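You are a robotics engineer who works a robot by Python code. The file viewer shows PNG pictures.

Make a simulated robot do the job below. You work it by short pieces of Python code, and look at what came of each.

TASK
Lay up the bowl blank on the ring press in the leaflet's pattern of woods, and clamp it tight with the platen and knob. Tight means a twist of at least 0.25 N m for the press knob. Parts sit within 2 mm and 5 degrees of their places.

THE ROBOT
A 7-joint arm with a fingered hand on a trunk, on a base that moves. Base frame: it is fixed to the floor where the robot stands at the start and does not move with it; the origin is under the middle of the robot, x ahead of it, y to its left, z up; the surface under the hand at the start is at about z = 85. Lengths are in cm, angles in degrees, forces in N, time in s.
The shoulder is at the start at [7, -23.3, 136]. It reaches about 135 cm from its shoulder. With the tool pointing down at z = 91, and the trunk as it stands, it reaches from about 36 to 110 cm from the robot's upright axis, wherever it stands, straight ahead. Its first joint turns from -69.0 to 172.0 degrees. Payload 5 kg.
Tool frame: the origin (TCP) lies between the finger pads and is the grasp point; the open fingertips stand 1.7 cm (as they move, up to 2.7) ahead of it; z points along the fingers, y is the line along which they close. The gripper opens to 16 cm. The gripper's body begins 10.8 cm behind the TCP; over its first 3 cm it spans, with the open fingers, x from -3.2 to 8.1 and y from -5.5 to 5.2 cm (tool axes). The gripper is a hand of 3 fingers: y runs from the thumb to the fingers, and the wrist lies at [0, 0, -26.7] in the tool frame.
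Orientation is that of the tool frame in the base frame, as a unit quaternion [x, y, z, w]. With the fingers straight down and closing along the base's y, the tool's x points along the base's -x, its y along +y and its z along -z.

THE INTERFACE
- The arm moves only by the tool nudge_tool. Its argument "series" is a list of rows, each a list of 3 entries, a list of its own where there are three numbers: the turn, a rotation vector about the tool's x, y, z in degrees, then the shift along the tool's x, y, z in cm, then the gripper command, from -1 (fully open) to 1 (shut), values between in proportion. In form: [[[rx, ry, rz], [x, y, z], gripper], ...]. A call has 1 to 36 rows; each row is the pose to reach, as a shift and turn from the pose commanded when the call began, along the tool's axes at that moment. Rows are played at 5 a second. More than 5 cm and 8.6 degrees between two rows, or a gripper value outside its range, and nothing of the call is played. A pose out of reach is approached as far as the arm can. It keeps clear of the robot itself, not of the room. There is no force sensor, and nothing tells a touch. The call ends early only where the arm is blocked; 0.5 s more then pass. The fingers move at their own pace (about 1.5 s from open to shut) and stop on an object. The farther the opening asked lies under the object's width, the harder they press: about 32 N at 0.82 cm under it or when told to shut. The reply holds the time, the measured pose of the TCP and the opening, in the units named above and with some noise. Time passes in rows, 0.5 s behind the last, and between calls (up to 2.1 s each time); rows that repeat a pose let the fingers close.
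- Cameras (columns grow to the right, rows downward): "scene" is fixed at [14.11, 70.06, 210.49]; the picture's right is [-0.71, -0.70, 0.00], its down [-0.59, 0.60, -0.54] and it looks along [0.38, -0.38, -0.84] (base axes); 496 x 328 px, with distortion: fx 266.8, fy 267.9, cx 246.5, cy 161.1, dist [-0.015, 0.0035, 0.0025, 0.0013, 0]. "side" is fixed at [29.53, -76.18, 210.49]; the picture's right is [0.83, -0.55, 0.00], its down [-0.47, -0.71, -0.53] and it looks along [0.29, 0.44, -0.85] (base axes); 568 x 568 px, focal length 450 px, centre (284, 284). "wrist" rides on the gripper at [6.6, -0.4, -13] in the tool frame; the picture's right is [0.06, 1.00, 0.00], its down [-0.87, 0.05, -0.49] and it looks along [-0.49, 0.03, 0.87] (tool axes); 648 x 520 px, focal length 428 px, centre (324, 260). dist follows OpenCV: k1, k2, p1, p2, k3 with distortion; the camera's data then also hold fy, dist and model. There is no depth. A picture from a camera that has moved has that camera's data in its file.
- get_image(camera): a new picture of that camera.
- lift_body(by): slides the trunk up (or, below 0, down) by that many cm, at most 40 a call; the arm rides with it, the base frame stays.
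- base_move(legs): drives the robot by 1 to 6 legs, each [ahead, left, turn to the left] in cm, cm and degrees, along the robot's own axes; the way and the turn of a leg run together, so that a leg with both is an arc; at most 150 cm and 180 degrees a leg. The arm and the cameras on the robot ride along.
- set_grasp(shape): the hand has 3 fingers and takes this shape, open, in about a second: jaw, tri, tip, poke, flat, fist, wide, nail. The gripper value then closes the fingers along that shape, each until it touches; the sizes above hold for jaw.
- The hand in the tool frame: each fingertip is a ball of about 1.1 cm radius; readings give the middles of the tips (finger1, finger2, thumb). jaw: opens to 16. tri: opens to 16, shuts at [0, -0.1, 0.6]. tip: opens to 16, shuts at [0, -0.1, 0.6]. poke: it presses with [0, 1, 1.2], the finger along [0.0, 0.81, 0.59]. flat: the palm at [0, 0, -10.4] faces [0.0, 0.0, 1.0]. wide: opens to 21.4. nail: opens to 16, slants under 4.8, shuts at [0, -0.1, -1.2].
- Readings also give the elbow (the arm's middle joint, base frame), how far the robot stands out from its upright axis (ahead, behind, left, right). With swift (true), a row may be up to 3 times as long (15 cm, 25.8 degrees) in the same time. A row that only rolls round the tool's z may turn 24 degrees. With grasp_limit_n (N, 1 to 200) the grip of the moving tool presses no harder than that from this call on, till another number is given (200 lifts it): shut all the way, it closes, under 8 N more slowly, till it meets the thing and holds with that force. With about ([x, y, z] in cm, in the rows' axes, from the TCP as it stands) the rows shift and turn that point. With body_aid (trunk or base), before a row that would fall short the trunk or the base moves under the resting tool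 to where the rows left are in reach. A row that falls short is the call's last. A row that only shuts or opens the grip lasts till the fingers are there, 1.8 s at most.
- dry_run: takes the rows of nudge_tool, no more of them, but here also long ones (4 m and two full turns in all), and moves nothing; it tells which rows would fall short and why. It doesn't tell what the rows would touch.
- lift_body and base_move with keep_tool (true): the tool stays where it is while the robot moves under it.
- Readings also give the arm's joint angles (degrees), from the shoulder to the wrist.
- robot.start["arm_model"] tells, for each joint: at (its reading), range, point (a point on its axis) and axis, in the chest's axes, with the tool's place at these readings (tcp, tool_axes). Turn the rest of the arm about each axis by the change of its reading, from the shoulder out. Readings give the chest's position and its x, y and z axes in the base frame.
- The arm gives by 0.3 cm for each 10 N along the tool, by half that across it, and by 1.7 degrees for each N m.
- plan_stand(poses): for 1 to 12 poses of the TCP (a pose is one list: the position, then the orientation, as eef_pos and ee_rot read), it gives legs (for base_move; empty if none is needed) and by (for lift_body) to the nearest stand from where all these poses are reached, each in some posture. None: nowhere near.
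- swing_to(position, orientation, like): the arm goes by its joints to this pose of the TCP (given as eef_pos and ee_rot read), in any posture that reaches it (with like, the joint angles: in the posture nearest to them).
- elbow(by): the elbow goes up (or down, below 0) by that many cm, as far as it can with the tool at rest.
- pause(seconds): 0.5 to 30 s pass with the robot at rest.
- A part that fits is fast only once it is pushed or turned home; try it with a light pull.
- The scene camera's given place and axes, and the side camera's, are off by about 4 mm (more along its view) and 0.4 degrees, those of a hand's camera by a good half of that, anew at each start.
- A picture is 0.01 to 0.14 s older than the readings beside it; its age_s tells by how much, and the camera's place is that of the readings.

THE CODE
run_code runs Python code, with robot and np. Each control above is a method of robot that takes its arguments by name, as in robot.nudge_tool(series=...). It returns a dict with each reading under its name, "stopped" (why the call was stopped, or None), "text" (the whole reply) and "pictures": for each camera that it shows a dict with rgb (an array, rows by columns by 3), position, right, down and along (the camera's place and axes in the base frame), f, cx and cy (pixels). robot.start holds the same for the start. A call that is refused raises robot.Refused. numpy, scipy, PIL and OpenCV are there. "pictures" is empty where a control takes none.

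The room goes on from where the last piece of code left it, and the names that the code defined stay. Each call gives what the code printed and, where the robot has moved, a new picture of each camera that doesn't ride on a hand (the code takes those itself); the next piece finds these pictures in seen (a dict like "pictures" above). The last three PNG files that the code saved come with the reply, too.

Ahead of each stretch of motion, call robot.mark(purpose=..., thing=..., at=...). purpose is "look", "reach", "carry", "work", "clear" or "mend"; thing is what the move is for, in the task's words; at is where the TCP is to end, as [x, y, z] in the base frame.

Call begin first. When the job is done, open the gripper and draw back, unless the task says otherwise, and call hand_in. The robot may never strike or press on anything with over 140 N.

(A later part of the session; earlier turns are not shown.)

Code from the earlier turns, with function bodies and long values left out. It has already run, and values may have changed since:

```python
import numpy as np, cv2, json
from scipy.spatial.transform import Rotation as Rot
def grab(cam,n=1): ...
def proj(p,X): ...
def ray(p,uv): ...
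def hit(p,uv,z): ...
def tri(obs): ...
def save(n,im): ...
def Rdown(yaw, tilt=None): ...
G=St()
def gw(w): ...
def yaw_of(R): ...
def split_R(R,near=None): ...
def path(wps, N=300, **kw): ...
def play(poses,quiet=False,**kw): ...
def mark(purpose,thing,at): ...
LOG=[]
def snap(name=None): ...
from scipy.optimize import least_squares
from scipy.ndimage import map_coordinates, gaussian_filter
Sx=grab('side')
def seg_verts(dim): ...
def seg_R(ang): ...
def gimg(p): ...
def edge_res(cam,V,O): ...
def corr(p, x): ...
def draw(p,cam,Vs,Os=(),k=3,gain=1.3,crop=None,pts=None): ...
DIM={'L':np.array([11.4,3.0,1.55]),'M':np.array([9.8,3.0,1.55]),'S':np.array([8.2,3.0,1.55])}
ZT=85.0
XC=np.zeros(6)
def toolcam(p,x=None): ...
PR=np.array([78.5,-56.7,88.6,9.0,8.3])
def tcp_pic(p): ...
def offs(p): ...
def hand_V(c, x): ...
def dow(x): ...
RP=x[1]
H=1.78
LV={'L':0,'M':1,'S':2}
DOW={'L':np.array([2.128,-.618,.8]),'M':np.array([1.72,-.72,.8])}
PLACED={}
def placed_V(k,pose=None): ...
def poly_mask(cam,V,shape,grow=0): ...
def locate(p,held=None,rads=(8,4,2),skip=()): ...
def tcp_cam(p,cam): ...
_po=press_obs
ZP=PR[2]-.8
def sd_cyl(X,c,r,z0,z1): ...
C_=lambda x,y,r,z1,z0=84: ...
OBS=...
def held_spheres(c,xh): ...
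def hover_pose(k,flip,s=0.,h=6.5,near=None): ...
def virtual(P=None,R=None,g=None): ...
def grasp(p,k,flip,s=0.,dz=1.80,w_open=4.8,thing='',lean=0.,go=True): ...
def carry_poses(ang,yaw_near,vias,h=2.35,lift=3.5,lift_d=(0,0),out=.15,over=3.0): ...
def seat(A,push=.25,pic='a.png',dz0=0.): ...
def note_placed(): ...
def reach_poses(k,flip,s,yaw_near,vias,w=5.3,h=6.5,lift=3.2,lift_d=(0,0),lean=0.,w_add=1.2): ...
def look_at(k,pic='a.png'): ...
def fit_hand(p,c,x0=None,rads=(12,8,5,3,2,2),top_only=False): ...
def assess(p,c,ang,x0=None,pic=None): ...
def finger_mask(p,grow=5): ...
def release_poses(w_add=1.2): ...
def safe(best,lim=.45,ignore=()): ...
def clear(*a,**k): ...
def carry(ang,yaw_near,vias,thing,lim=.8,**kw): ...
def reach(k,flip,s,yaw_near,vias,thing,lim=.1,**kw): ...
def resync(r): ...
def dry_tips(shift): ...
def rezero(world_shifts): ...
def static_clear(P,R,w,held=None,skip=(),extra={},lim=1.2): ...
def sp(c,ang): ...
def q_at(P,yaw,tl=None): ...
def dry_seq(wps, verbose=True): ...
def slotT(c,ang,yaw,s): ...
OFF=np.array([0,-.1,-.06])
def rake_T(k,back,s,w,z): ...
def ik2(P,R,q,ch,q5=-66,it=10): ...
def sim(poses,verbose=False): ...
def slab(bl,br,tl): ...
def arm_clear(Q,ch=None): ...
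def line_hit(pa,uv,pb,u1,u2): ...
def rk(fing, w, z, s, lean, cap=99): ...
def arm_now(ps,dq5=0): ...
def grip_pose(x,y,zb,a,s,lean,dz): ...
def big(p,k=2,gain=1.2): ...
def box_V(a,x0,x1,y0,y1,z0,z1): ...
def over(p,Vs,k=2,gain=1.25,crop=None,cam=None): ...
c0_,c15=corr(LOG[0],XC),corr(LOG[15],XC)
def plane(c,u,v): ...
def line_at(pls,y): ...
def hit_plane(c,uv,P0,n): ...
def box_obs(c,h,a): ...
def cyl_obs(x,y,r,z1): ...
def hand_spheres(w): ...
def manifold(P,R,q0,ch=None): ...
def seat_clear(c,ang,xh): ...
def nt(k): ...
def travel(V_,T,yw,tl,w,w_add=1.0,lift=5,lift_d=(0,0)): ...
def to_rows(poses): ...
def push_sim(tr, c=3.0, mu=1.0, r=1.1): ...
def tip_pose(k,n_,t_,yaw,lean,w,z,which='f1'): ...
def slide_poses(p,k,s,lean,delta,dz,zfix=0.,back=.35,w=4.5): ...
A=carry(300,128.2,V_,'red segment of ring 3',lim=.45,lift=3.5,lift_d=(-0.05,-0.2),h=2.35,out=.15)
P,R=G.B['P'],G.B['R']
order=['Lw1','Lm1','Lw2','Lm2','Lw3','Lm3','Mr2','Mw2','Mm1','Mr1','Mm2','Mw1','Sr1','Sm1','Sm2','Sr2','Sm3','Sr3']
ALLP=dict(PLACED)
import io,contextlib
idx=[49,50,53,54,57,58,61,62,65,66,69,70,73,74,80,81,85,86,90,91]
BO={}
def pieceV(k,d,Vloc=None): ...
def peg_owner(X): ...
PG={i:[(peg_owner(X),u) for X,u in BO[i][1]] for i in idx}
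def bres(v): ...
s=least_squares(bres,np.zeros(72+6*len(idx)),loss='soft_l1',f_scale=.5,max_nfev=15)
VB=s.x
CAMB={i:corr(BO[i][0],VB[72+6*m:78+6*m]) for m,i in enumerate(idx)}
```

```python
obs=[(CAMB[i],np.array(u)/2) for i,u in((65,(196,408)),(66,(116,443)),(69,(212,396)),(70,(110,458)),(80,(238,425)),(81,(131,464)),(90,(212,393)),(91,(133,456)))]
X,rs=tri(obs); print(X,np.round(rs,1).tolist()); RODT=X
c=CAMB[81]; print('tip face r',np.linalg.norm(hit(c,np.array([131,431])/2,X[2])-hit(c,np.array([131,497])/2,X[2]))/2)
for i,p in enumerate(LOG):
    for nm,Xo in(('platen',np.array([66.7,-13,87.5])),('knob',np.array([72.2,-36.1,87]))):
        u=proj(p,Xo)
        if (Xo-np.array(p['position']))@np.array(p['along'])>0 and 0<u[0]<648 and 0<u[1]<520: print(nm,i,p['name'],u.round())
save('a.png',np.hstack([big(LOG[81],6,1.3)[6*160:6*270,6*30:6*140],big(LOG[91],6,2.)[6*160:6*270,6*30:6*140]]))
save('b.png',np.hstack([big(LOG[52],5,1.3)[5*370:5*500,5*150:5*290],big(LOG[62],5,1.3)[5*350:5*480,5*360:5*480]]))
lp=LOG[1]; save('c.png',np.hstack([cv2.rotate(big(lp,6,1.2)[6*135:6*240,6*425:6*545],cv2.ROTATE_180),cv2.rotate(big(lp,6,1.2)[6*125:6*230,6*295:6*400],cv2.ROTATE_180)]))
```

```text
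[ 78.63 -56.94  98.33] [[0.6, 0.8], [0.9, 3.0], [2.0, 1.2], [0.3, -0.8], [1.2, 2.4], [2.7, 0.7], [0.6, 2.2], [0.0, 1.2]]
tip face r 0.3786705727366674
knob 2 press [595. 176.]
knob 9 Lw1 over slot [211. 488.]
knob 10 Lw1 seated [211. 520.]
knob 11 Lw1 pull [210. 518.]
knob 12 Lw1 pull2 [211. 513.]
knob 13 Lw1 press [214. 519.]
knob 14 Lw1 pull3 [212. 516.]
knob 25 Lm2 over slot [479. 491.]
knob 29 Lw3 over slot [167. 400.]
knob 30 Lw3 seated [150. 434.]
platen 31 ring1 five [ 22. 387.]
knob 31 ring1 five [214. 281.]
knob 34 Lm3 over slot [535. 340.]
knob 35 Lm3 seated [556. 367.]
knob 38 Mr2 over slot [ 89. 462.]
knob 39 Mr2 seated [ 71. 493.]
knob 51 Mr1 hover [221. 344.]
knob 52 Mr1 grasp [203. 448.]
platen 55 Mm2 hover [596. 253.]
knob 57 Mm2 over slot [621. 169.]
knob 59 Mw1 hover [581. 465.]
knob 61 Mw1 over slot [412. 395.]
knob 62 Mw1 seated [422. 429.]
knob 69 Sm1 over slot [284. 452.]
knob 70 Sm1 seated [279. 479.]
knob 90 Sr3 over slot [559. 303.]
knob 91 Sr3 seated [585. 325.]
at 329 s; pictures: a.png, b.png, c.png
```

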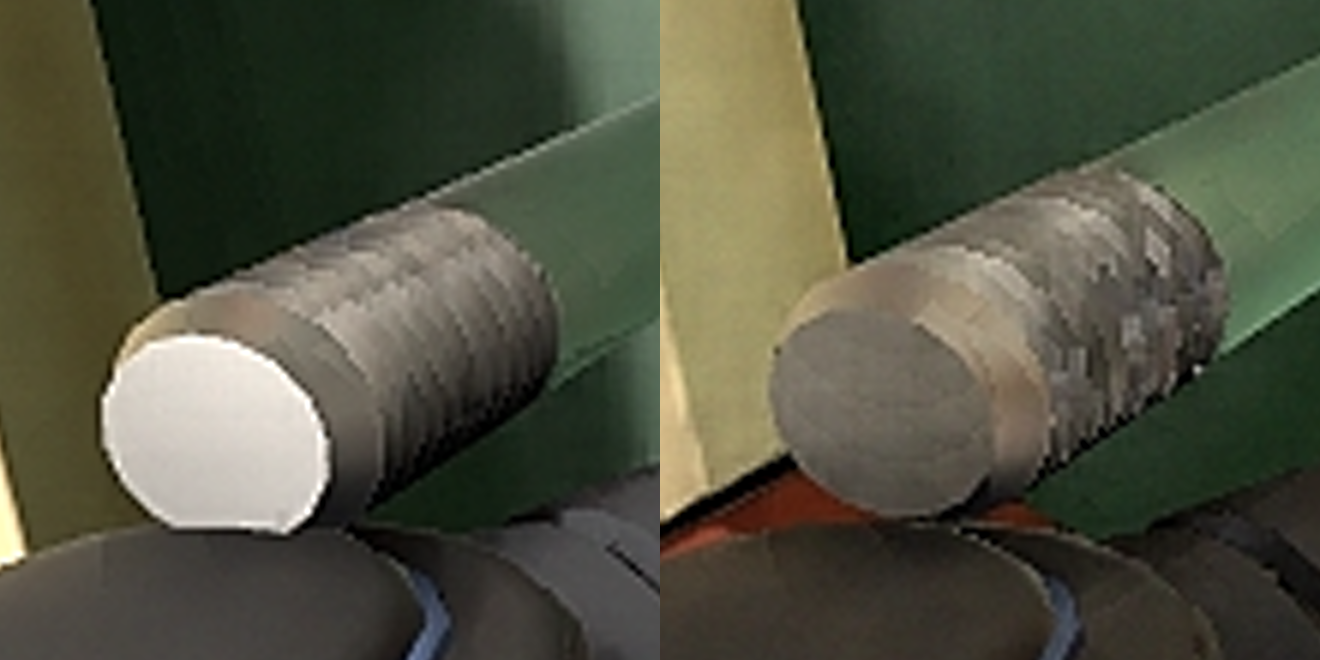

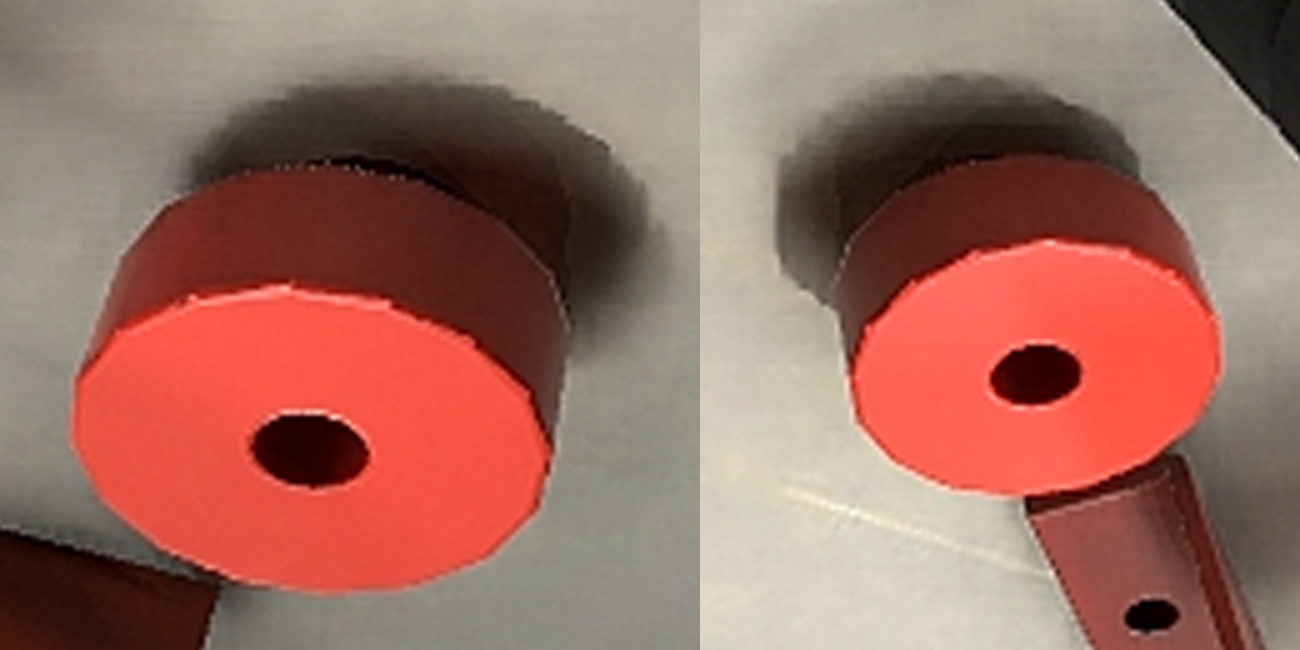

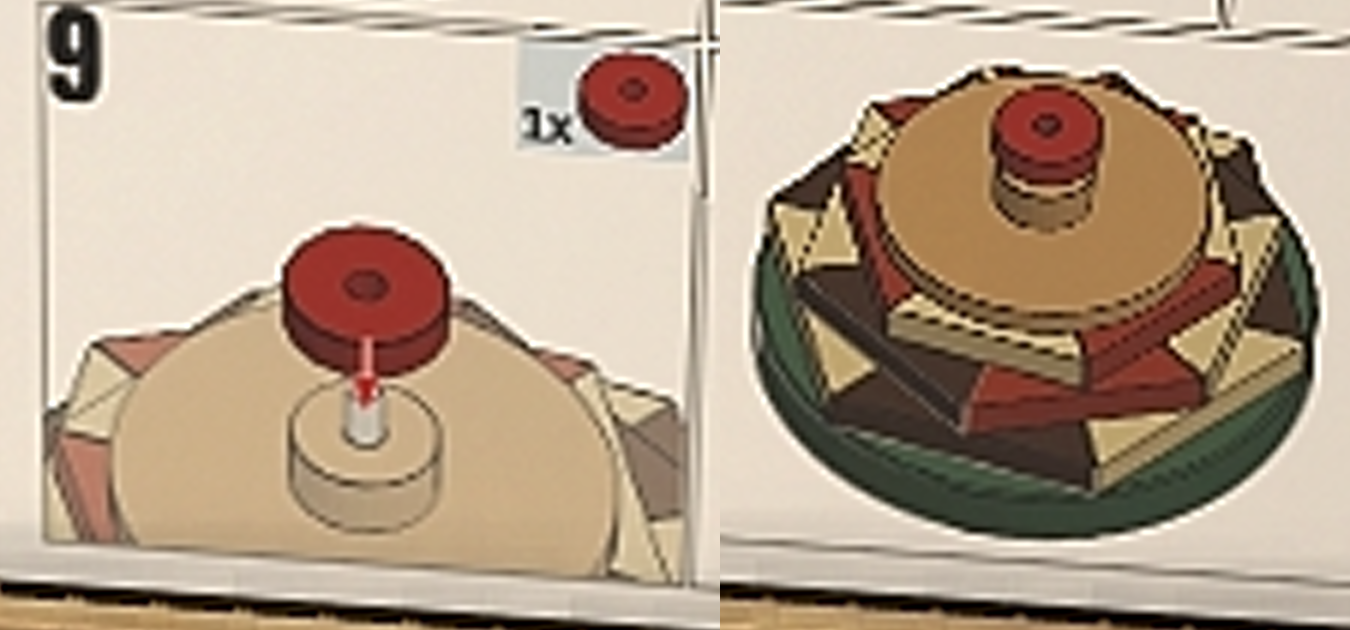

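```python
cm_=lambda i:CAMB.get(i) or corr(LOG[i],XC)
obs=[(cm_(i),np.array(u)) for i,u in((52,(212,459.8)),(62,(427,425)),(51,(229,356.5)),(57,(622.5,160.5)),(61,(416,390.5)),(69,(288.5,447)))]
KX,rs=tri(obs); print(KX,np.round(rs,1).tolist())
c=cm_(52)
for nm,u,v in(('head',(150+73/5,370+430/5),(150+552/5,370+465/5)),('hole',(150+249/5,370+445/5),(150+370/5,370+453/5))): print(nm,np.linalg.norm(hit(c,np.array(u),KX[2])-hit(c,np.array(v),KX[2]))/2)
K52=hit(c,np.array([212,459.8]),KX[2]); d=np.array(c['position'])-K52; d[2]=0; d/=np.linalg.norm(d)
for z in(85.4,85.6,85.8,86): print(z,(proj(c,np.r_[(K52+2.2*d)[:2],z])-[150,370])*5)
for r_ in(.8,1,1.2): print(r_,(proj(c,np.r_[(K52+r_*d)[:2],ZT])-[150,370])*5)
save('a.png',np.hstack([big(LOG[55],3,1.1)[3*60:3*360,3*430:],big(LOG[0],3,1.1)[:900,:300]]))
sdp=grab('side',6); save('b.png',np.hstack([cv2.resize(Sx['rgb'][265:365,240:345],None,fx=10,fy=10,interpolation=cv2.INTER_CUBIC)]))
```

```text
[ 72.04 -36.79  87.34] [[-0.3, 3.3], [-0.5, -1.1], [-1.0, -1.7], [0.6, 1.0], [0.2, 0.2], [-0.1, -0.9]]
head 2.1430842133307406
hole 0.5416991603049224
85.4 [394.12 116.91]
85.6 [389.94 133.41]
85.8 [385.69 150.2 ]
86 [381.36 167.3 ]
0.8 [376.2  187.65]
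1 [379.71 173.82]
1.2 [383.24 159.87]
at 329 s; pictures: a.png, b.png
```

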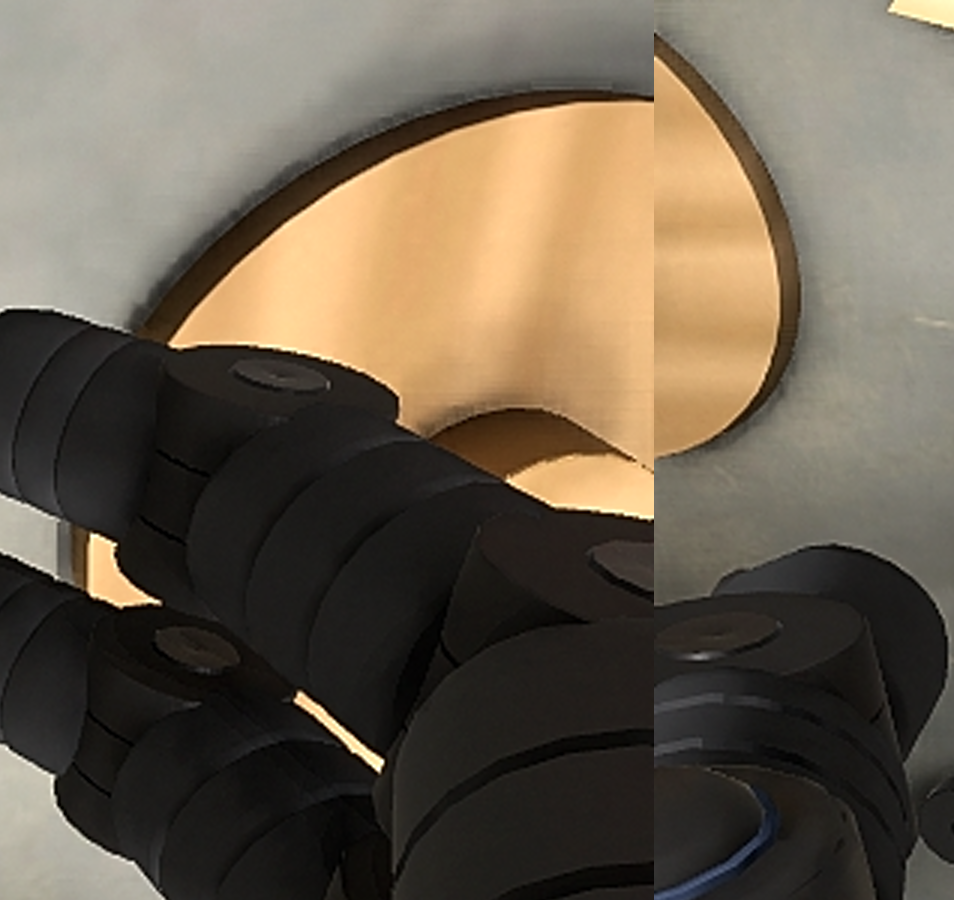

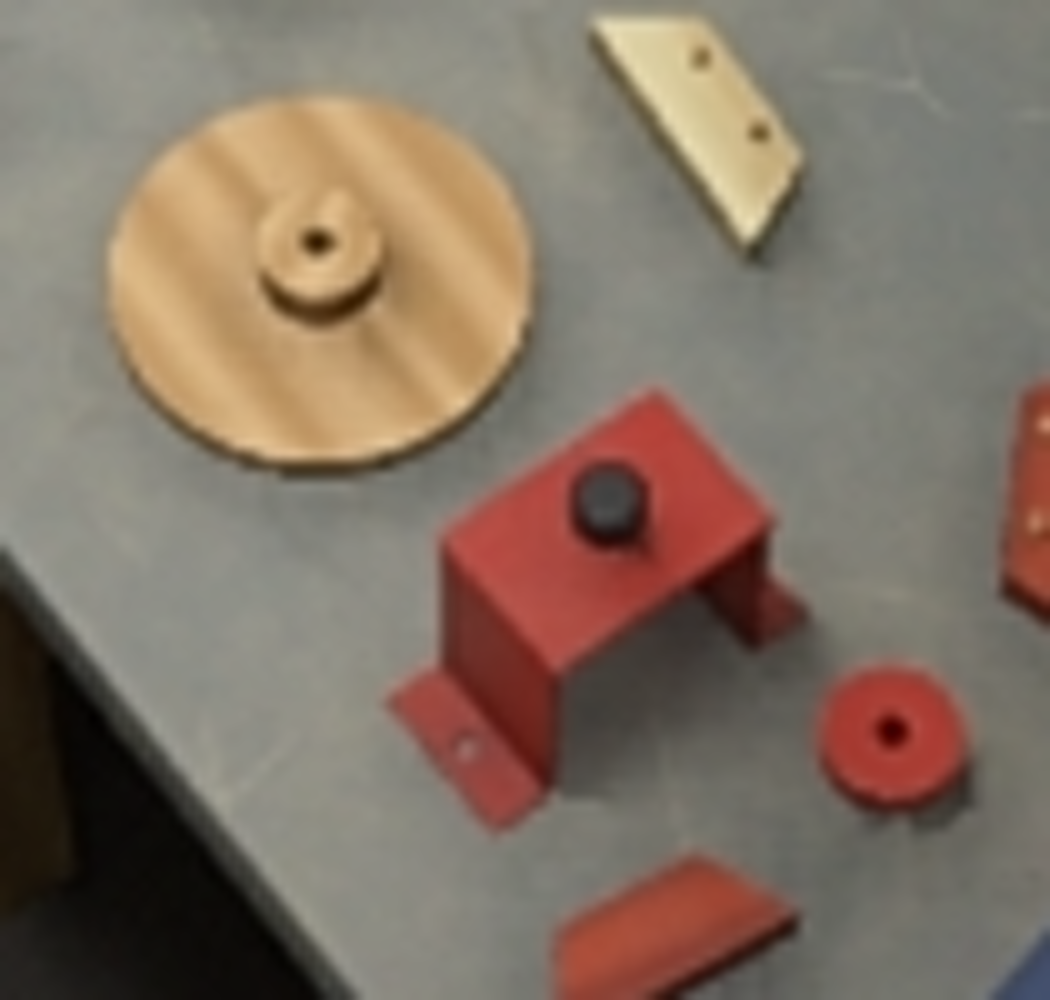

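```python
def circ3(c,ax,r,n=120):
    ax=np.array(ax,float); u=np.cross(ax,[0,1,0.]); u/=np.linalg.norm(u); v=np.cross(ax,u); a=np.linspace(0,2*np.pi,n,endpoint=False)
    D=np.cos(a)[:,None]*u+np.sin(a)[:,None]*v; return c+r*D,D
def curve_pts(p,cam,X,ok,rad,mask,thr=5):
    uv=proj(cam,X); tg=np.roll(uv,-1,0)-np.roll(uv,1,0); g=gimg(p); out=[]; ts=np.arange(-rad-1,rad+1.01,.25); Hh,Wd=g.shape[:2]
    for u,d,o in zip(uv,tg,ok):
        if not o or not(rad+3<u[0]<Wd-rad-3 and rad+3<u[1]<Hh-rad-3) or (mask is not None and mask[int(u[1]),int(u[0])]): continue
        d=d/np.linalg.norm(d); nn=np.array([-d[1],d[0]]); pts=u+ts[:,None,None]*nn+np.array([-1,0,1])[None,:,None]*d
        pr=np.stack([map_coordinates(g[...,k],[pts[...,1]-.5,pts[...,0]-.5],order=1).mean(1) for k in range(3)],1); gr=np.linalg.norm(pr[4:]-pr[:-4],axis=1); tt=ts[2:-2]
        k=(gr*np.exp(-.5*(tt/(rad*.8))**2)).argmax()
        while 0<k<len(gr)-1 and max(gr[k-1],gr[k+1])>gr[k]: k+=1 if gr[k+1]>gr[k-1] else -1
        if gr[k]<thr or k in(0,len(gr)-1): continue
        lo,hi=max(k-3,0),min(k+4,len(gr)); w=np.clip(gr[lo:hi]-.7*gr[k],0,None); out.append(u+nn*(w*tt[lo:hi]).sum()/w.sum())
    return np.array(out).reshape(-1,2)
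def circ_res(cam,c,ax,r,U):
    if len(U)==0: return np.zeros(0)
    o=np.array(cam['position']); d=ray(cam,U); X=o+d*(((c-o)@ax)/(d@ax))[:,None]; D=X-c; D/=np.linalg.norm(D,axis=1)[:,None]; Y=c+r*D
    a=proj(cam,Y); tg=proj(cam,Y+.01*np.cross(ax,D))-a; tg/=np.linalg.norm(tg,axis=1)[:,None]; e=U-a
    sg=np.sign(((proj(cam,Y+.01*D)-a)*np.c_[tg[:,1],-tg[:,0]]).sum(1)); return (e[:,0]*tg[:,1]-e[:,1]*tg[:,0])*sg
def cyl_mask(cam,c,ax,r,h0,h1,sh,d=3): return poly_mask(cam,np.vstack([circ3(c+h*ax,ax,r,32)[0] for h in(h0,h1)]),sh,d)
def platen_obs(p,cam,B,ax,D_,rad,m0):
    # B: middle of the underside; D_: rim radius, thickness, hub radius, hub top, hole radius
    R_,t_,rh,h_,ro=D_; sh=m0.shape; mh=cyl_mask(cam,B,ax,rh,t_,h_,sh); out=[]
    for j,(r_,z_,near,m,n_) in enumerate(((R_,t_,0,m0|mh,200),(R_,0,1,m0,200),(rh,h_,0,m0,80),(rh,t_,1,m0,80),(ro,h_,0,m0,30))):
        X,D=circ3(B+z_*ax,ax,r_,n_); v=np.array(cam['position'])-X; f=(v*D).sum(1)/np.linalg.norm(v,axis=1); px=f*(t_ if j<2 else h_-t_)*428/np.linalg.norm(v,axis=1)
        ok=(px>4) if near else (((px>4)|(px<0)) if j<4 else np.ones(n_,bool))
        out.append(curve_pts(p,cam,X,ok,rad,m,thr=5))
    return out
def platen_res(cam,B,ax,D_,U):
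    R_,t_,rh,h_,ro=D_; return np.concatenate([circ_res(cam,B+z_*ax,ax,r_,u) for (r_,z_),u in zip(((R_,t_),(R_,0),(rh,h_),(rh,t_),(ro,h_)),U)])
def draw_c(p,cam,cs,Us=(),k=2,gain=1.0):
    im=big(p,k,gain); f=lambda a:(int(round((a[0]*k-.5)*16)),int(round((a[1]*k-.5)*16)))
    for c,ax,r_ in cs:
        uv=proj(cam,circ3(c,ax,r_)[0])
        for a,b in zip(uv[::2],uv[1::2]): cv2.line(im,f(a),f(b),(0,255,255),1,cv2.LINE_AA,4)
    for U in Us:
        for u in U: cv2.circle(im,f(u),24,(255,0,255),-1,cv2.LINE_AA,4)
    return im
UP=np.array([0,0,1.]); PD=np.array([6.9,1.2,2.0,3.4,.55])
def platen_cs(B,ax,D_): R_,t_,rh,h_,ro=D_; return [(B+z_*ax,ax,r_) for r_,z_ in((R_,t_),(R_,0),(rh,h_),(rh,t_),(ro,h_))]
c55=corr(LOG[55],XC)
pts=np.vstack([hit(c55,np.array([[430+u/3,60+v/3] for u,v in((172,342),(300,194),(450,123),(600,100),(90,560))]),86.24),hit(c0_,np.array([[(u-654)/3,v/3] for u,v in((657,57),(740,160),(779,290),(740,425),(660,457))]),86.24)])
s=least_squares(lambda v:np.linalg.norm(pts[:,:2]-v[:2],axis=1)-v[2],[66.7,-13,6.9]); print(s.x,s.fun.round(2)); PB=np.r_[s.x[:2],ZT]; PD[0]=s.x[2]
save('a.png',draw_c(LOG[55],c55,platen_cs(PB,UP,PD),k=3)[150:1100,1250:])
OBS['platen']=lambda X:np.minimum(sd_cyl(X,PB[:2],7.0,84,86.3),sd_cyl(X,PB[:2],2.05,84,88.6)); OBS['redknob']=cyl_obs(72.04,-36.79,2.2,87.35)
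T3=np.r_[PB[:2],94.3]-OFF
rel,ps=travel([(75.2,-44,100.2,131),(71.5,-26,100.2,142)],T3,150,np.zeros(3),6.0,w_add=1.0,lift_d=(0.25,0.2))
print([(p[0].round(1).tolist(),round(yaw_of(p[1]))) for p in ps]); arm_now(ps)
```

```text
[ 66.65 -13.31   6.9 ] [-0.16  0.16  0.08 -0.03 -0.22 -0.1   0.03  0.03  0.22 -0.01]
 clearance {'rod': (0.29, 0, 'hand38'), 'guardknob': (2.0, 7, 'hand0'), 'Lm3': (2.13, 0, 'hand15'), 'Mm2': (0.37, 0, 'hand15'), 'Mw1': (0.73, 0, 'hand0'), 'Sm3': (0.41, 0, 'hand30'), 'Sr3': (0.18, 0, 'hand15')}
sim rows 13 min [  77.  110. -127.   92.  -67.  -24.  -26.] max [  92.  122. -107.  132.  -63.   -1.   -3.] end [  92.  110. -127.  132.  -63.  -24.   -3.] err 0.0 elbow [ 53. -49. 149.]
 arm {}
[([76.4, -51.5, 94.5], 128), ([76.5, -51.4, 96.8], 128), ([76.4, -50.5, 99.0], 128), ([75.7, -46.8, 100.0], 130), ([74.8, -42.1, 100.2], 132), ([74.0, -37.4, 100.2], 135), ([73.1, -32.7, 100.2], 138), ([72.0, -28.1, 100.2], 141), ([70.8, -23.5, 99.9], 144), ([69.3, -19.3, 98.3], 146), ([67.9, -16.0, 96.3], 148), ([67.0, -14.0, 94.9], 150), ([66.6, -13.2, 94.4], 150)]
 as is: end [  89.  109. -125.  132.  -62.  -23.   -3.] arm {}
at 329 s; pictures: a.png
```

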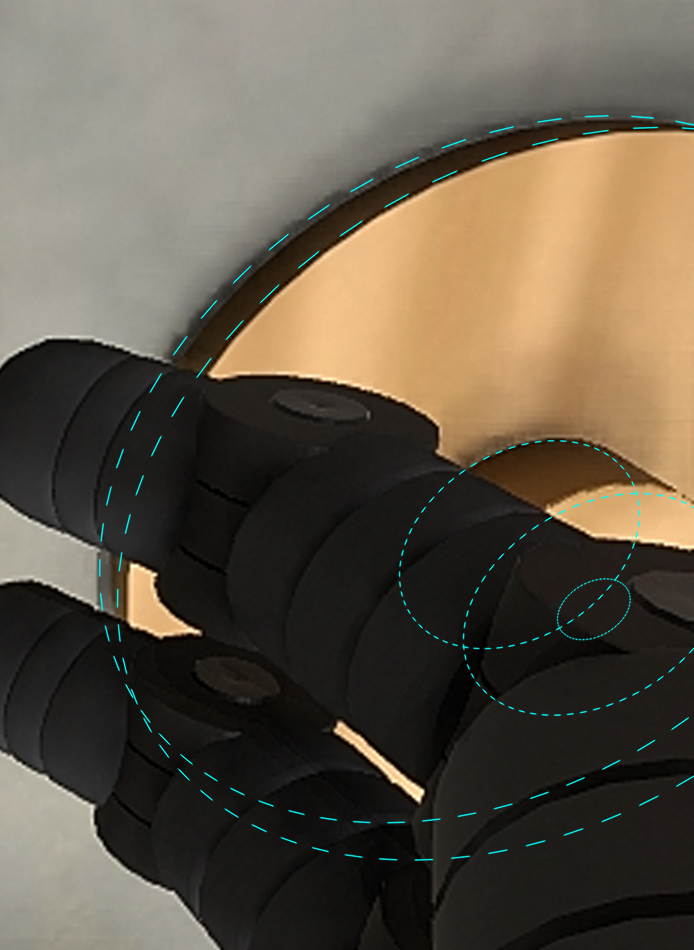

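```python
mark('clear',G.thing,G.Tseat); play(rel,quiet=True); G.thing='platen'; mark('reach',G.thing,T3); play(ps)
G.W=snap('platen hover'); WP0=G.W; cw=corr(G.W,XC); m0=finger_mask(G.W,3); v=np.r_[PB[:2],PD]; v0=v.copy()
for rad in(10,6,3,2):
    U=platen_obs(G.W,cw,np.r_[v[:2],ZT],UP,v[2:],rad,m0)
    s=least_squares(lambda v:np.r_[platen_res(cw,np.r_[v[:2],ZT],UP,v[2:],U),(v-v0)*.5],v,loss='soft_l1',f_scale=.4 if rad<4 else 2); v=s.x
print(v,[len(u) for u in U],np.median(np.abs(s.fun)),offs(G.W))
save('a.png',draw_c(G.W,cw,platen_cs(np.r_[v[:2],ZT],UP,v[2:]),U))
```

```text
t 333.5 pos [66.78, -13.19, 94.25] yaw/tilt [149.75   0.2    0.11   0.  ] w 5.87 q [87.6, 109.6, -124.6, 132.5, -60.6, -23.4, -3.4] stopped None
  err [ 0.13  0.02 -0.11] tips [[1.5, 4.0, 0.61], [-1.57, 3.99, 0.72], [0.02, -4.05, 0.44]]
[ 66.72 -13.45   6.7    1.26   1.95   3.23   0.55] [150, 0, 71, 21, 30] 0.13244474424168595 (array([ 0.11, -0.01, -0.12]), array([ 0.19,  0.06, -0.31]))
at 334 s; pictures: scene, side, a.png
```

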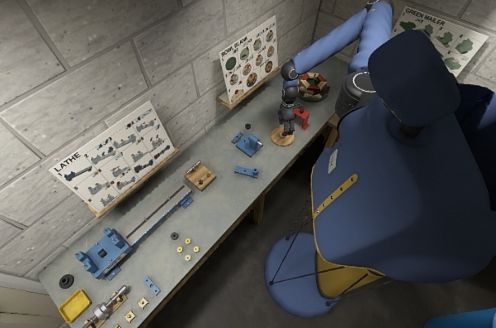

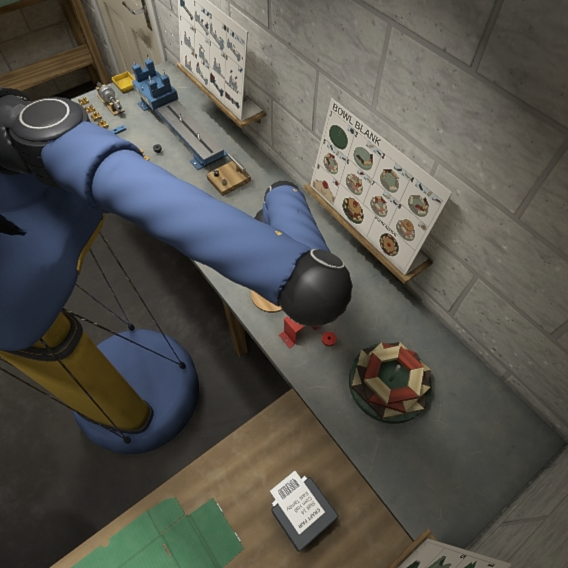

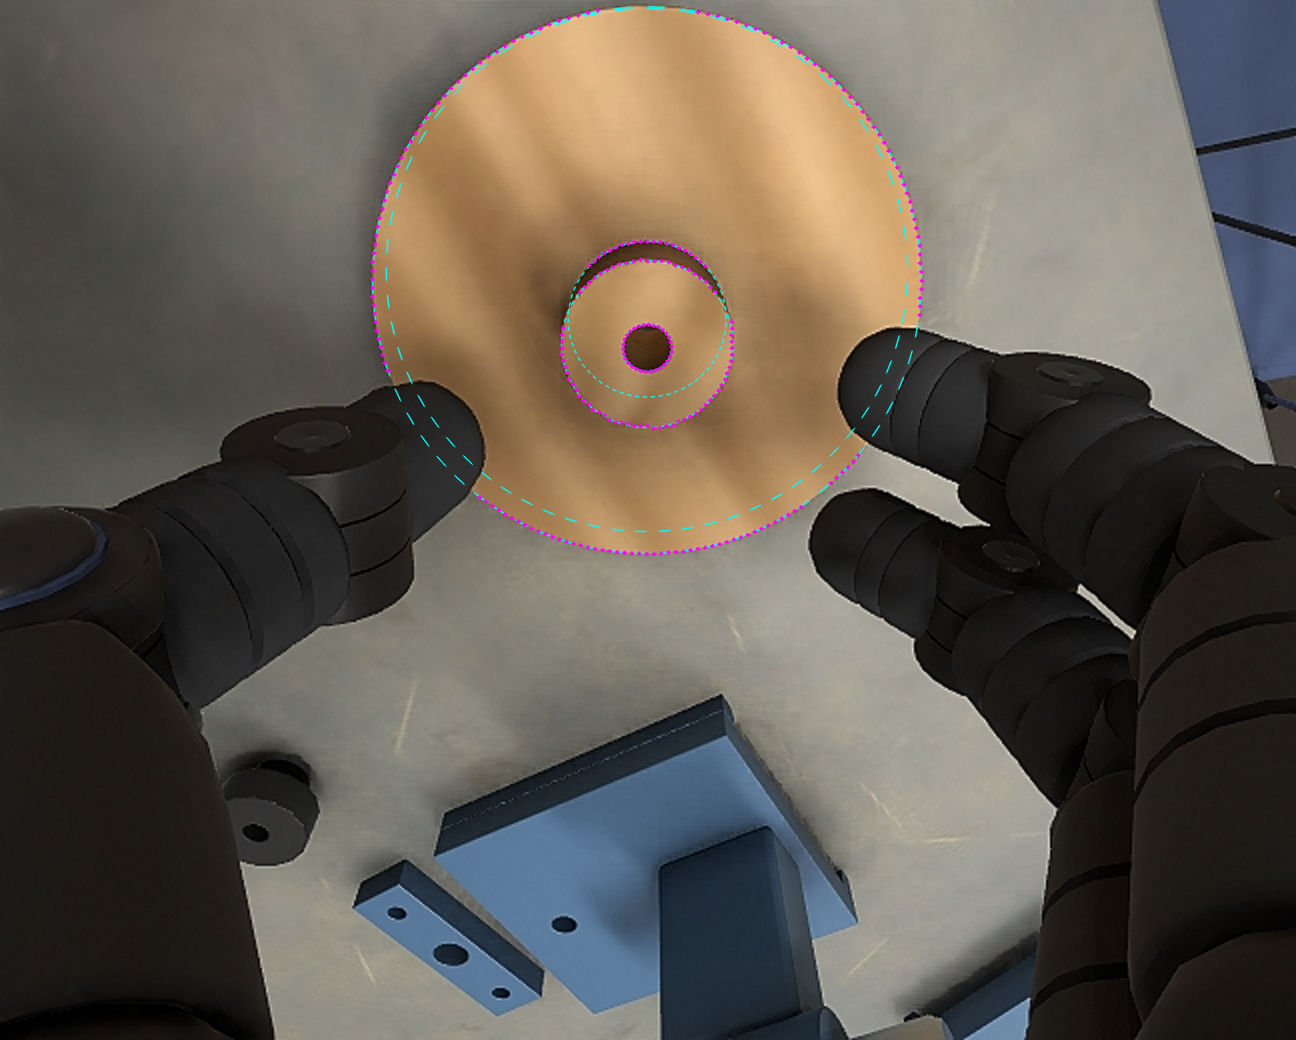

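```python
views_=[(WP0,cw),(LOG[55],c55),(LOG[0],c0_)]; w_=np.r_[v,np.zeros(6)]
def Bof(w_,j): return np.r_[w_[:2],ZT]+(w_[7+3*(j-1):10+3*(j-1)] if j else 0)
for rad in(5,3,2):
    Us=[platen_obs(p,c,Bof(w_,j),UP,w_[2:7],rad,finger_mask(p,4)) for j,(p,c) in enumerate(views_)]
    for j in(1,2): Us[j][4]=np.zeros((0,2))
    s=least_squares(lambda w_:np.concatenate([platen_res(c,Bof(w_,j),UP,w_[2:7],Us[j]) for j,(p,c) in enumerate(views_)]+[w_[7:]*3]),w_,loss='soft_l1',f_scale=.4); w_=s.x
print(w_,[[len(u) for u in U] for U in Us],np.median(np.abs(s.fun)))
PD=w_[2:7].copy(); PB=np.r_[w_[:2],ZT]
```

```text
[ 66.74 -13.41   6.74   1.13   1.96   3.11   0.55  -0.06  -0.02   0.15   0.15  -0.02  -0.43] [[146, 0, 71, 21, 30], [30, 30, 11, 15, 0], [23, 17, 0, 0, 0]] 0.1284748169494054
at 334 s; pictures: none, as the robot has not moved
```

```python
PD=np.array([6.72,1.2,1.955,3.18,.55]); PB=np.array([66.73,-13.43,ZT])
dP,dR=offs(WP0); R=Rdown(150); T=np.r_[PB[:2],88.2]-.15*R[:,1]-dP; tl=np.r_[-dR[:2]*.7,0]
ps=path([(T+[0,0,2.4],150,tl,gw(5.9)),(T,150,tl,gw(5.7),1.5)]); clear(ps); ps.append((ps[-1][0],ps[-1][1],gw(2.7)))
mark('reach','platen',T); play(ps)
def axis_of(v): return Rot.from_rotvec(np.radians([v[3],v[4],0])).as_matrix()@np.array([0,0,-1.])
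def fit_platen_hand(p,x0,rads=(10,6,3,2,2)):
    cam=toolcam(p); m0=finger_mask(p,3); x=np.array(x0,float)
    for rad in rads:
        U=platen_obs(p,cam,x[:3],axis_of(x),PD,rad,m0)
        s=least_squares(lambda x:np.r_[platen_res(cam,x[:3],axis_of(x),PD,U),(x-x0)*[.3,.3,.3,.05,.05]],x,loss='soft_l1',f_scale=.4 if rad<4 else 2); x=s.x
    print(' platen in hand',x,[len(u) for u in U],round(np.median(np.abs(s.fun)),2)); return x,U
WP1=snap('platen grasp'); xp,U=fit_platen_hand(WP1,[0,.15,3.15,0,0])
P,Rt=tcp_pic(WP1); print(P,P+Rt@xp[:3],Rt@axis_of(xp))
save('a.png',draw_c(WP1,toolcam(WP1),platen_cs(xp[:3],axis_of(xp),PD),U))
```

```text
clearance {'platen': (0.36, 4, 'hand15')}
t 336.1 pos [66.81, -13.68, 88.42] yaw/tilt [149.75   0.24   0.27   0.  ] w 3.25 q [74.2, 103.1, -123.4, 128.1, -46.3, -24.6, -5.9] stopped None
  err [ 0.06 -0.18  0.1 ] tips [[1.4, 2.66, 0.49], [-1.46, 2.42, 0.56], [-0.07, -2.45, 0.43]]
 platen in hand [-0.01  0.33  3.28  0.24  0.2 ] [135, 0, 36, 24, 30] 0.17
[ 66.78 -13.52  88.39] [ 66.48 -13.34  85.12] [0. 0. 1.]
at 336 s; pictures: scene, side, a.png
```

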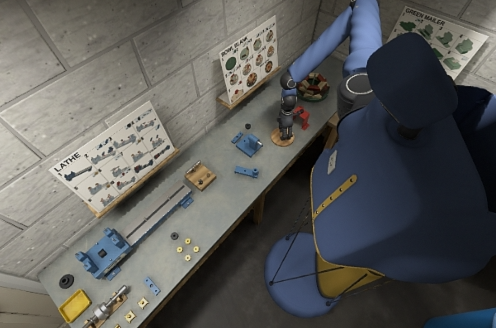

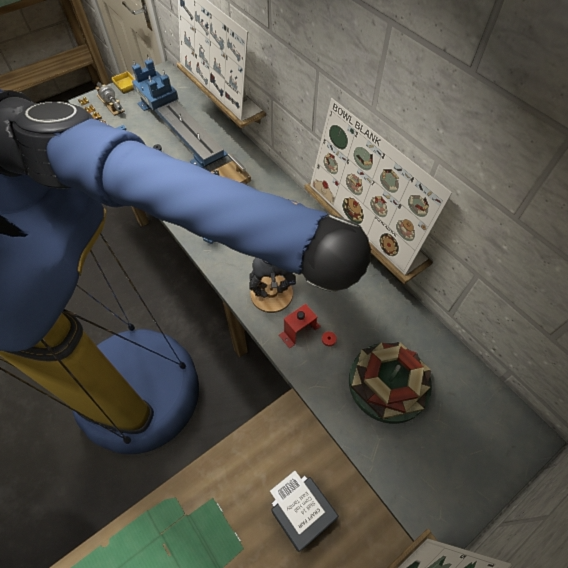

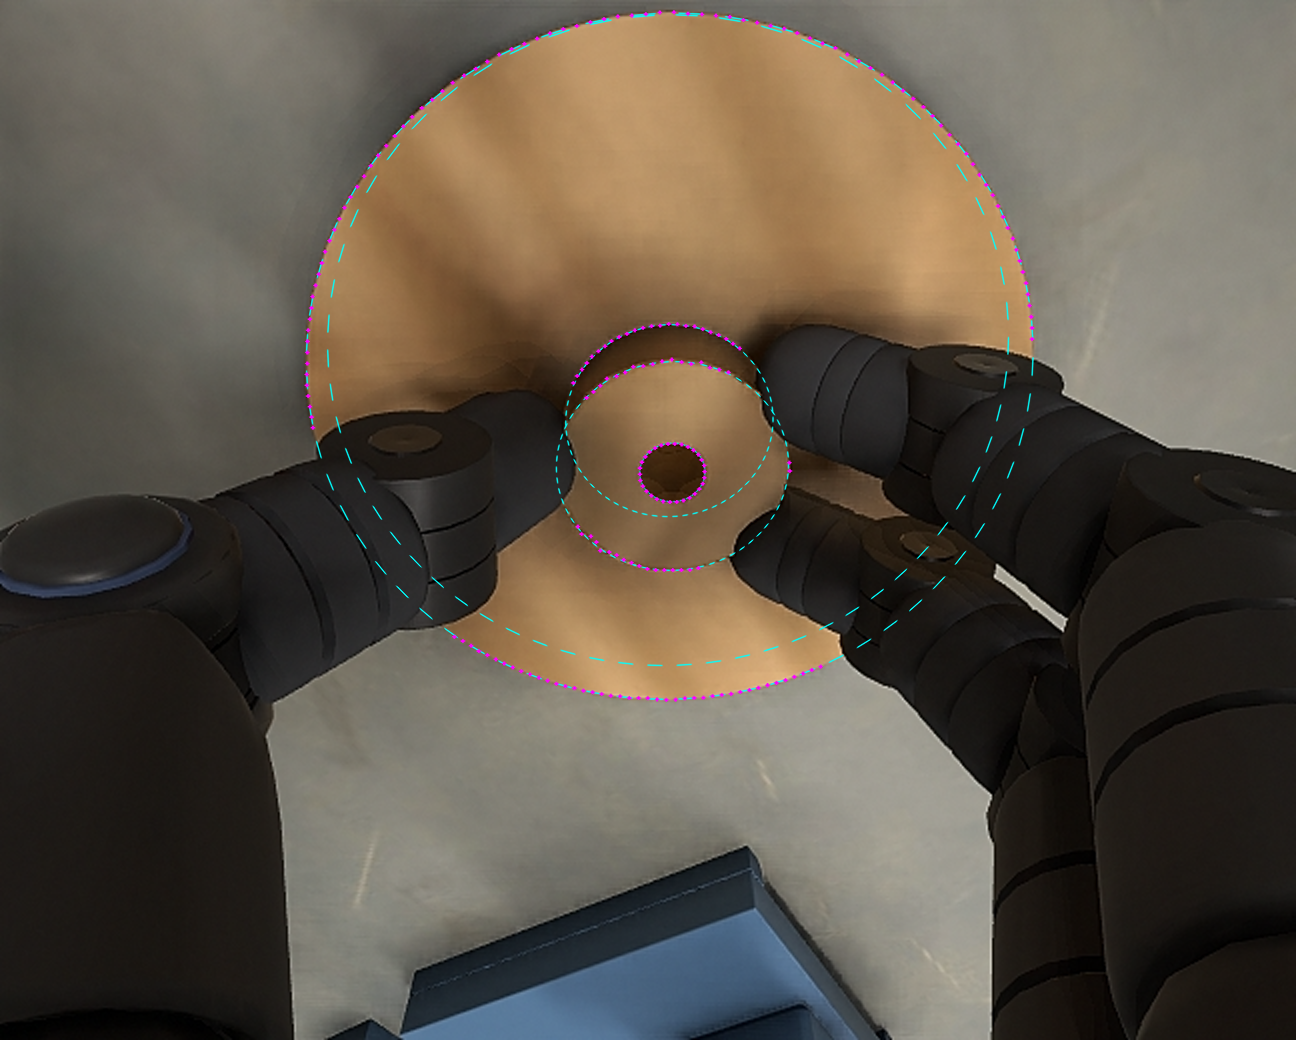

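```python
del OBS['platen']
def cam_at(P,R):
    c=toolcam(WP1); return {'position':P+R@c['position'],'right':R@c['right'],'down':R@c['down'],'along':R@c['along'],'f':c['f'],'cx':c['cx'],'cy':c['cy']}
def platen_held(xp): return np.vstack([circ3(xp[:3]+h*axis_of(xp),axis_of(xp),PD[0],48)[0] for h in(0,PD[1])])
ROD=np.array([78.62,-56.93,98.33])
ims=[]
for yw,hh in((150,1.0),(170,1.0)):
    R=Rdown(yw); P=ROD+[0,0,hh]-R@xp[:3]; c=cam_at(P,R); im=np.full((520,648,3),128,np.uint8)
    cv2.fillPoly(im,[proj(c,circ3(np.r_[PR[:2],ZP],UP,RP)[0]).astype(np.int32)],(40,110,60))
    for k in order: V=placed_V(k); cv2.fillPoly(im,[proj(c,V[:4]).astype(np.int32)],{'w':(90,60,50),'m':(230,210,150),'r':(200,70,50)}[k[1]]); cv2.polylines(im,[proj(c,V[:4]).astype(np.int32)],True,(0,0,0))
    m=finger_mask(WP1,2)|poly_mask(toolcam(WP1),platen_held(xp),(520,648),1); im[m]//=5; ims.append(im)
save('a.png',np.hstack(ims))
def platen_spheres(xp):
    S=[np.r_[q_,.6] for r_ in(6.15,4.5,2.5) for q_ in circ3(xp[:3]+.6*axis_of(xp),axis_of(xp),r_,40)[0]]; return np.array(S)
print(G.P,RP)
```

```text
[ 66.75 -13.5   88.32] 11.394941569198558
at 336 s; pictures: a.png
```

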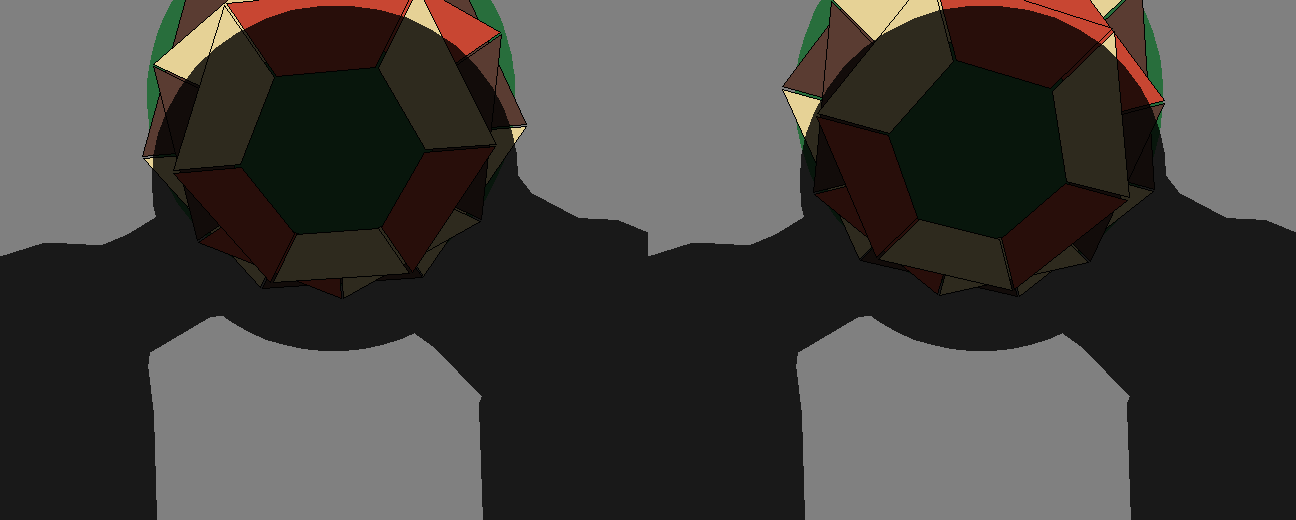

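```python
def tool_up(xp,yaw):
    ax=axis_of(xp); cr=np.cross([0,0,-1.],ax); Q=Rot.from_rotvec(cr/max(np.linalg.norm(cr),1e-9)*np.arcsin(np.linalg.norm(cr))).as_matrix(); return Rdown(yaw)@Q.T
R=tool_up(xp,150); T=ROD+[0,0,1.0]-R@xp[:3]-[0,0,-.08]; yw,tl=split_R(R,150); y0,t0=split_R(G.R,G.yaw)
ps=path([(G.P+[0.2,0,5],y0,t0,G.g,3),(np.array([69.5,-15.5,99.5]),y0,t0,G.g),(np.array([73.5,-26,103.2]),yw,tl,G.g),(np.array([77.8,-47,103.6]),yw,tl,G.g),(T,yw,tl,G.g,2.5)])
clear(ps,platen_spheres(xp),lim=3); print([(p[0].round(1).tolist()) for p in ps]); arm_now(ps); assert safe(G.best,.8)
mark('carry','platen',T); play(ps)
WP2=snap('platen over rod'); xp,U=fit_platen_hand(WP2,xp,rads=(4,3,2,2))
cam,(pegs,rim,edges)=locate(WP2,platen_held(xp)); P,Rt=tcp_cam(WP2,cam); print('underside - rod tip',P+Rt@xp[:3]-ROD,'axis',Rt@axis_of(xp),'tcp-cmd',P-G.P)
save('a.png',draw(WP2,cam,[placed_V(k) for k in order],[o for k,o in edges],k=2,gain=1.2,crop=(0,0,648,400)))
```

```text
clearance {'rod': (1.32, 15, 'piece'), 'guardknob': (2.85, 6, 'piece')}
[[66.8, -13.5, 89.3], [66.9, -13.5, 91.8], [67.2, -13.6, 94.8], [68.8, -14.8, 98.5], [70.8, -17.8, 101.1], [72.3, -21.9, 102.6], [73.6, -26.2, 103.2], [74.7, -30.6, 103.4], [75.7, -35.1, 103.5], [76.6, -39.6, 103.6], [77.3, -43.9, 103.6], [77.8, -47.0, 103.6], [78.1, -49.3, 103.5], [78.4, -51.7, 103.3], [78.6, -54.0, 103.1], [78.8, -56.2, 102.8], [78.9, -57.1, 102.7]]
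 as is: end [  70.  123. -105.   88.  -58.   12.  -53.] arm {}
t 340.6 pos [78.8, -57.12, 102.58] yaw/tilt [149.75   0.36   0.07   0.  ] w 3.18 q [74.1, 124.2, -105.1, 88.5, -61.6, 9.5, -54.4] stopped None
  err [-0.1  -0.01 -0.1 ] tips [[1.48, 2.65, 0.65], [-1.46, 2.42, 0.56], [-0.07, -2.45, 0.43]]
 platen in hand [-0.02  0.27  3.3   0.87 -0.01] [135, 0, 38, 14, 30] 0.17
 locate: shift [0.02 0.08 0.07] turn [0.02 0.05 0.07] pegs [] rim 0 edges {'Lw1': (17, 0.76), 'Lw2': (20, 0.28), 'Lm2': (1, 1.35), 'Lm3': (4, 0.08), 'Mr2': (13, 0.14), 'Mw2': (6, 0.23), 'Mm1': (21, 0.08), 'Mw1': (10, 0.38), 'Sm1': (7, 0.66), 'Sm2': (6, 2.36)}
underside - rod tip [ 0.1  -0.07  1.02] axis [-0.01  0.    1.  ] tcp-cmd [ 0.04 -0.06 -0.03]
at 341 s; pictures: scene, side, a.png
```

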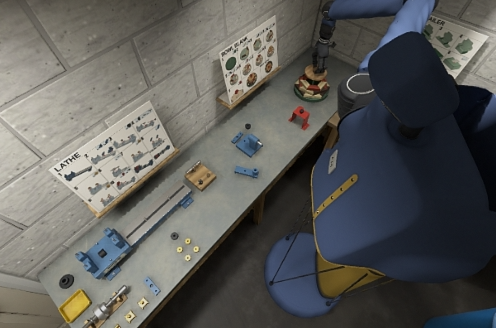

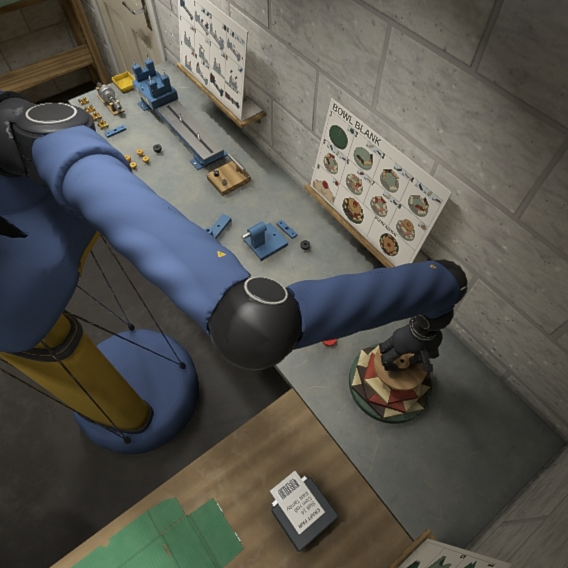

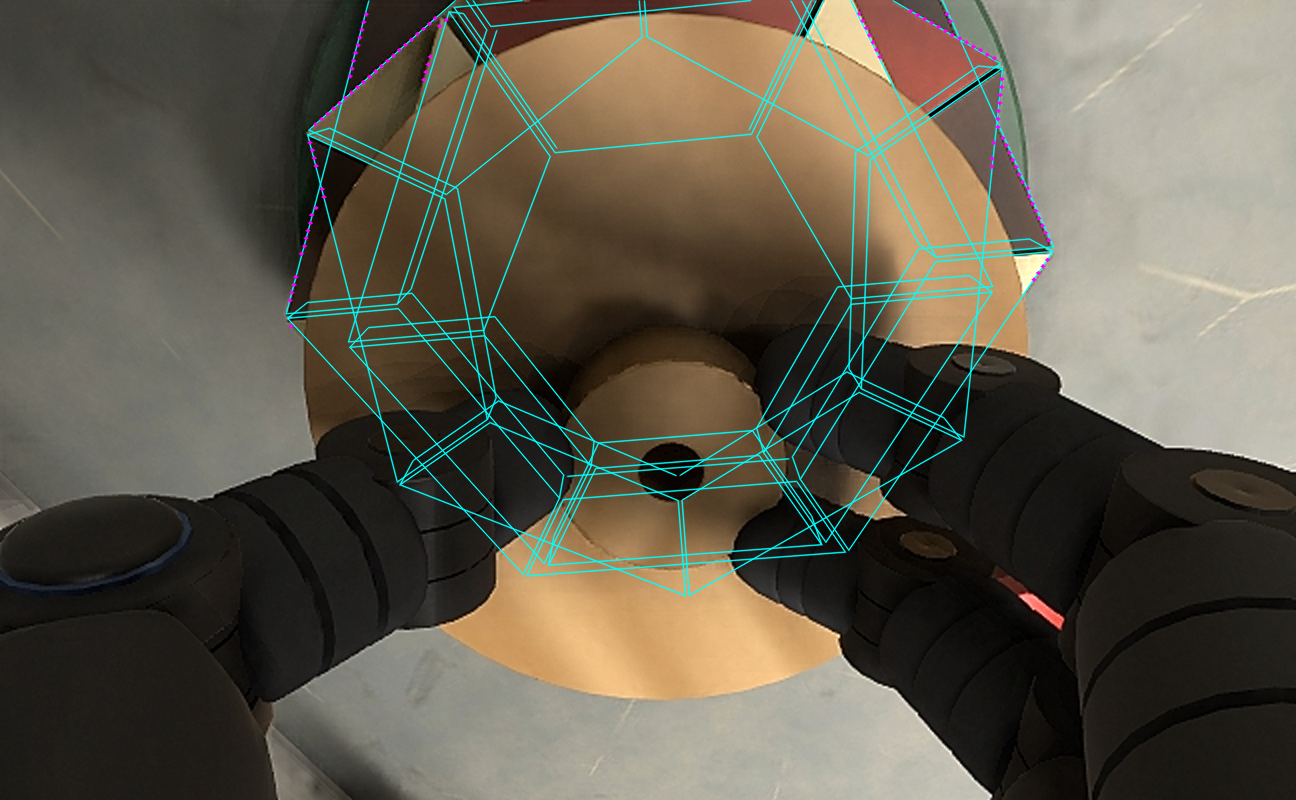

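```python
xpm=np.array([-0.02,.28,3.3,.7,.05]); Rd=tool_up(xpm,150); dPr=(P-G.P)*.85; Rn=Rd@Rt.T@G.R; Rn=(Rot.from_matrix(Rd)*Rot.from_rotvec(.6*(Rot.from_matrix(Rd).inv()*Rot.from_matrix(Rn)).as_rotvec())).as_matrix()
T0=ROD-Rd@xpm[:3]-dPr; print(G.P,T0)
Tend=T0+[0,0,ZP+3*H-ROD[2]]; mark('carry','platen',Tend)
play([(T0+[0,0,z],Rn,G.g) for z in(.6,.25,0,-.3,-.6)])
WP3=snap('platen entered'); x3,U=fit_platen_hand(WP3,xpm,rads=(4,3,2,2))
cam,(pegs,rim,edges)=locate(WP3,platen_held(x3)); P,Rt=tcp_cam(WP3,cam); print('underside - rod tip',P+Rt@x3[:3]-ROD,'axis',Rt@axis_of(x3),'tcp-cmd',P-G.P)
```

```text
[ 78.9  -57.11 102.68] [ 78.85 -57.06 101.66]
t 341.9 pos [78.82, -57.05, 101.07] yaw/tilt [150.16   0.48   0.54   0.  ] w 3.18 q [74.4, 123.2, -107.2, 87.8, -60.3, 9.6, -54.5] stopped None
  err [-0.03  0.01  0.01] tips [[1.48, 2.65, 0.65], [-1.46, 2.42, 0.56], [-0.07, -2.45, 0.43]]
 platen in hand [-0.01  0.27  3.3   0.91  0.15] [135, 0, 39, 10, 30] 0.17
 locate: shift [-0.02  0.04  0.11] turn [-0.04  0.1   0.03] pegs [] rim 0 edges {'Lw1': (16, 1.05), 'Lw2': (18, 0.35), 'Lm2': (6, 0.99), 'Lm3': (6, 0.06), 'Mr2': (12, 0.49), 'Mw2': (10, 0.63), 'Mm1': (22, 0.09), 'Mw1': (15, 0.4), 'Sm1': (9, 0.73), 'Sm2': (9, 2.25)}
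underside - rod tip [ 0.09  0.07 -0.72] axis [-0.  0.  1.] tcp-cmd [ 0.12  0.03 -0.14]
at 342 s; pictures: scene, side
```

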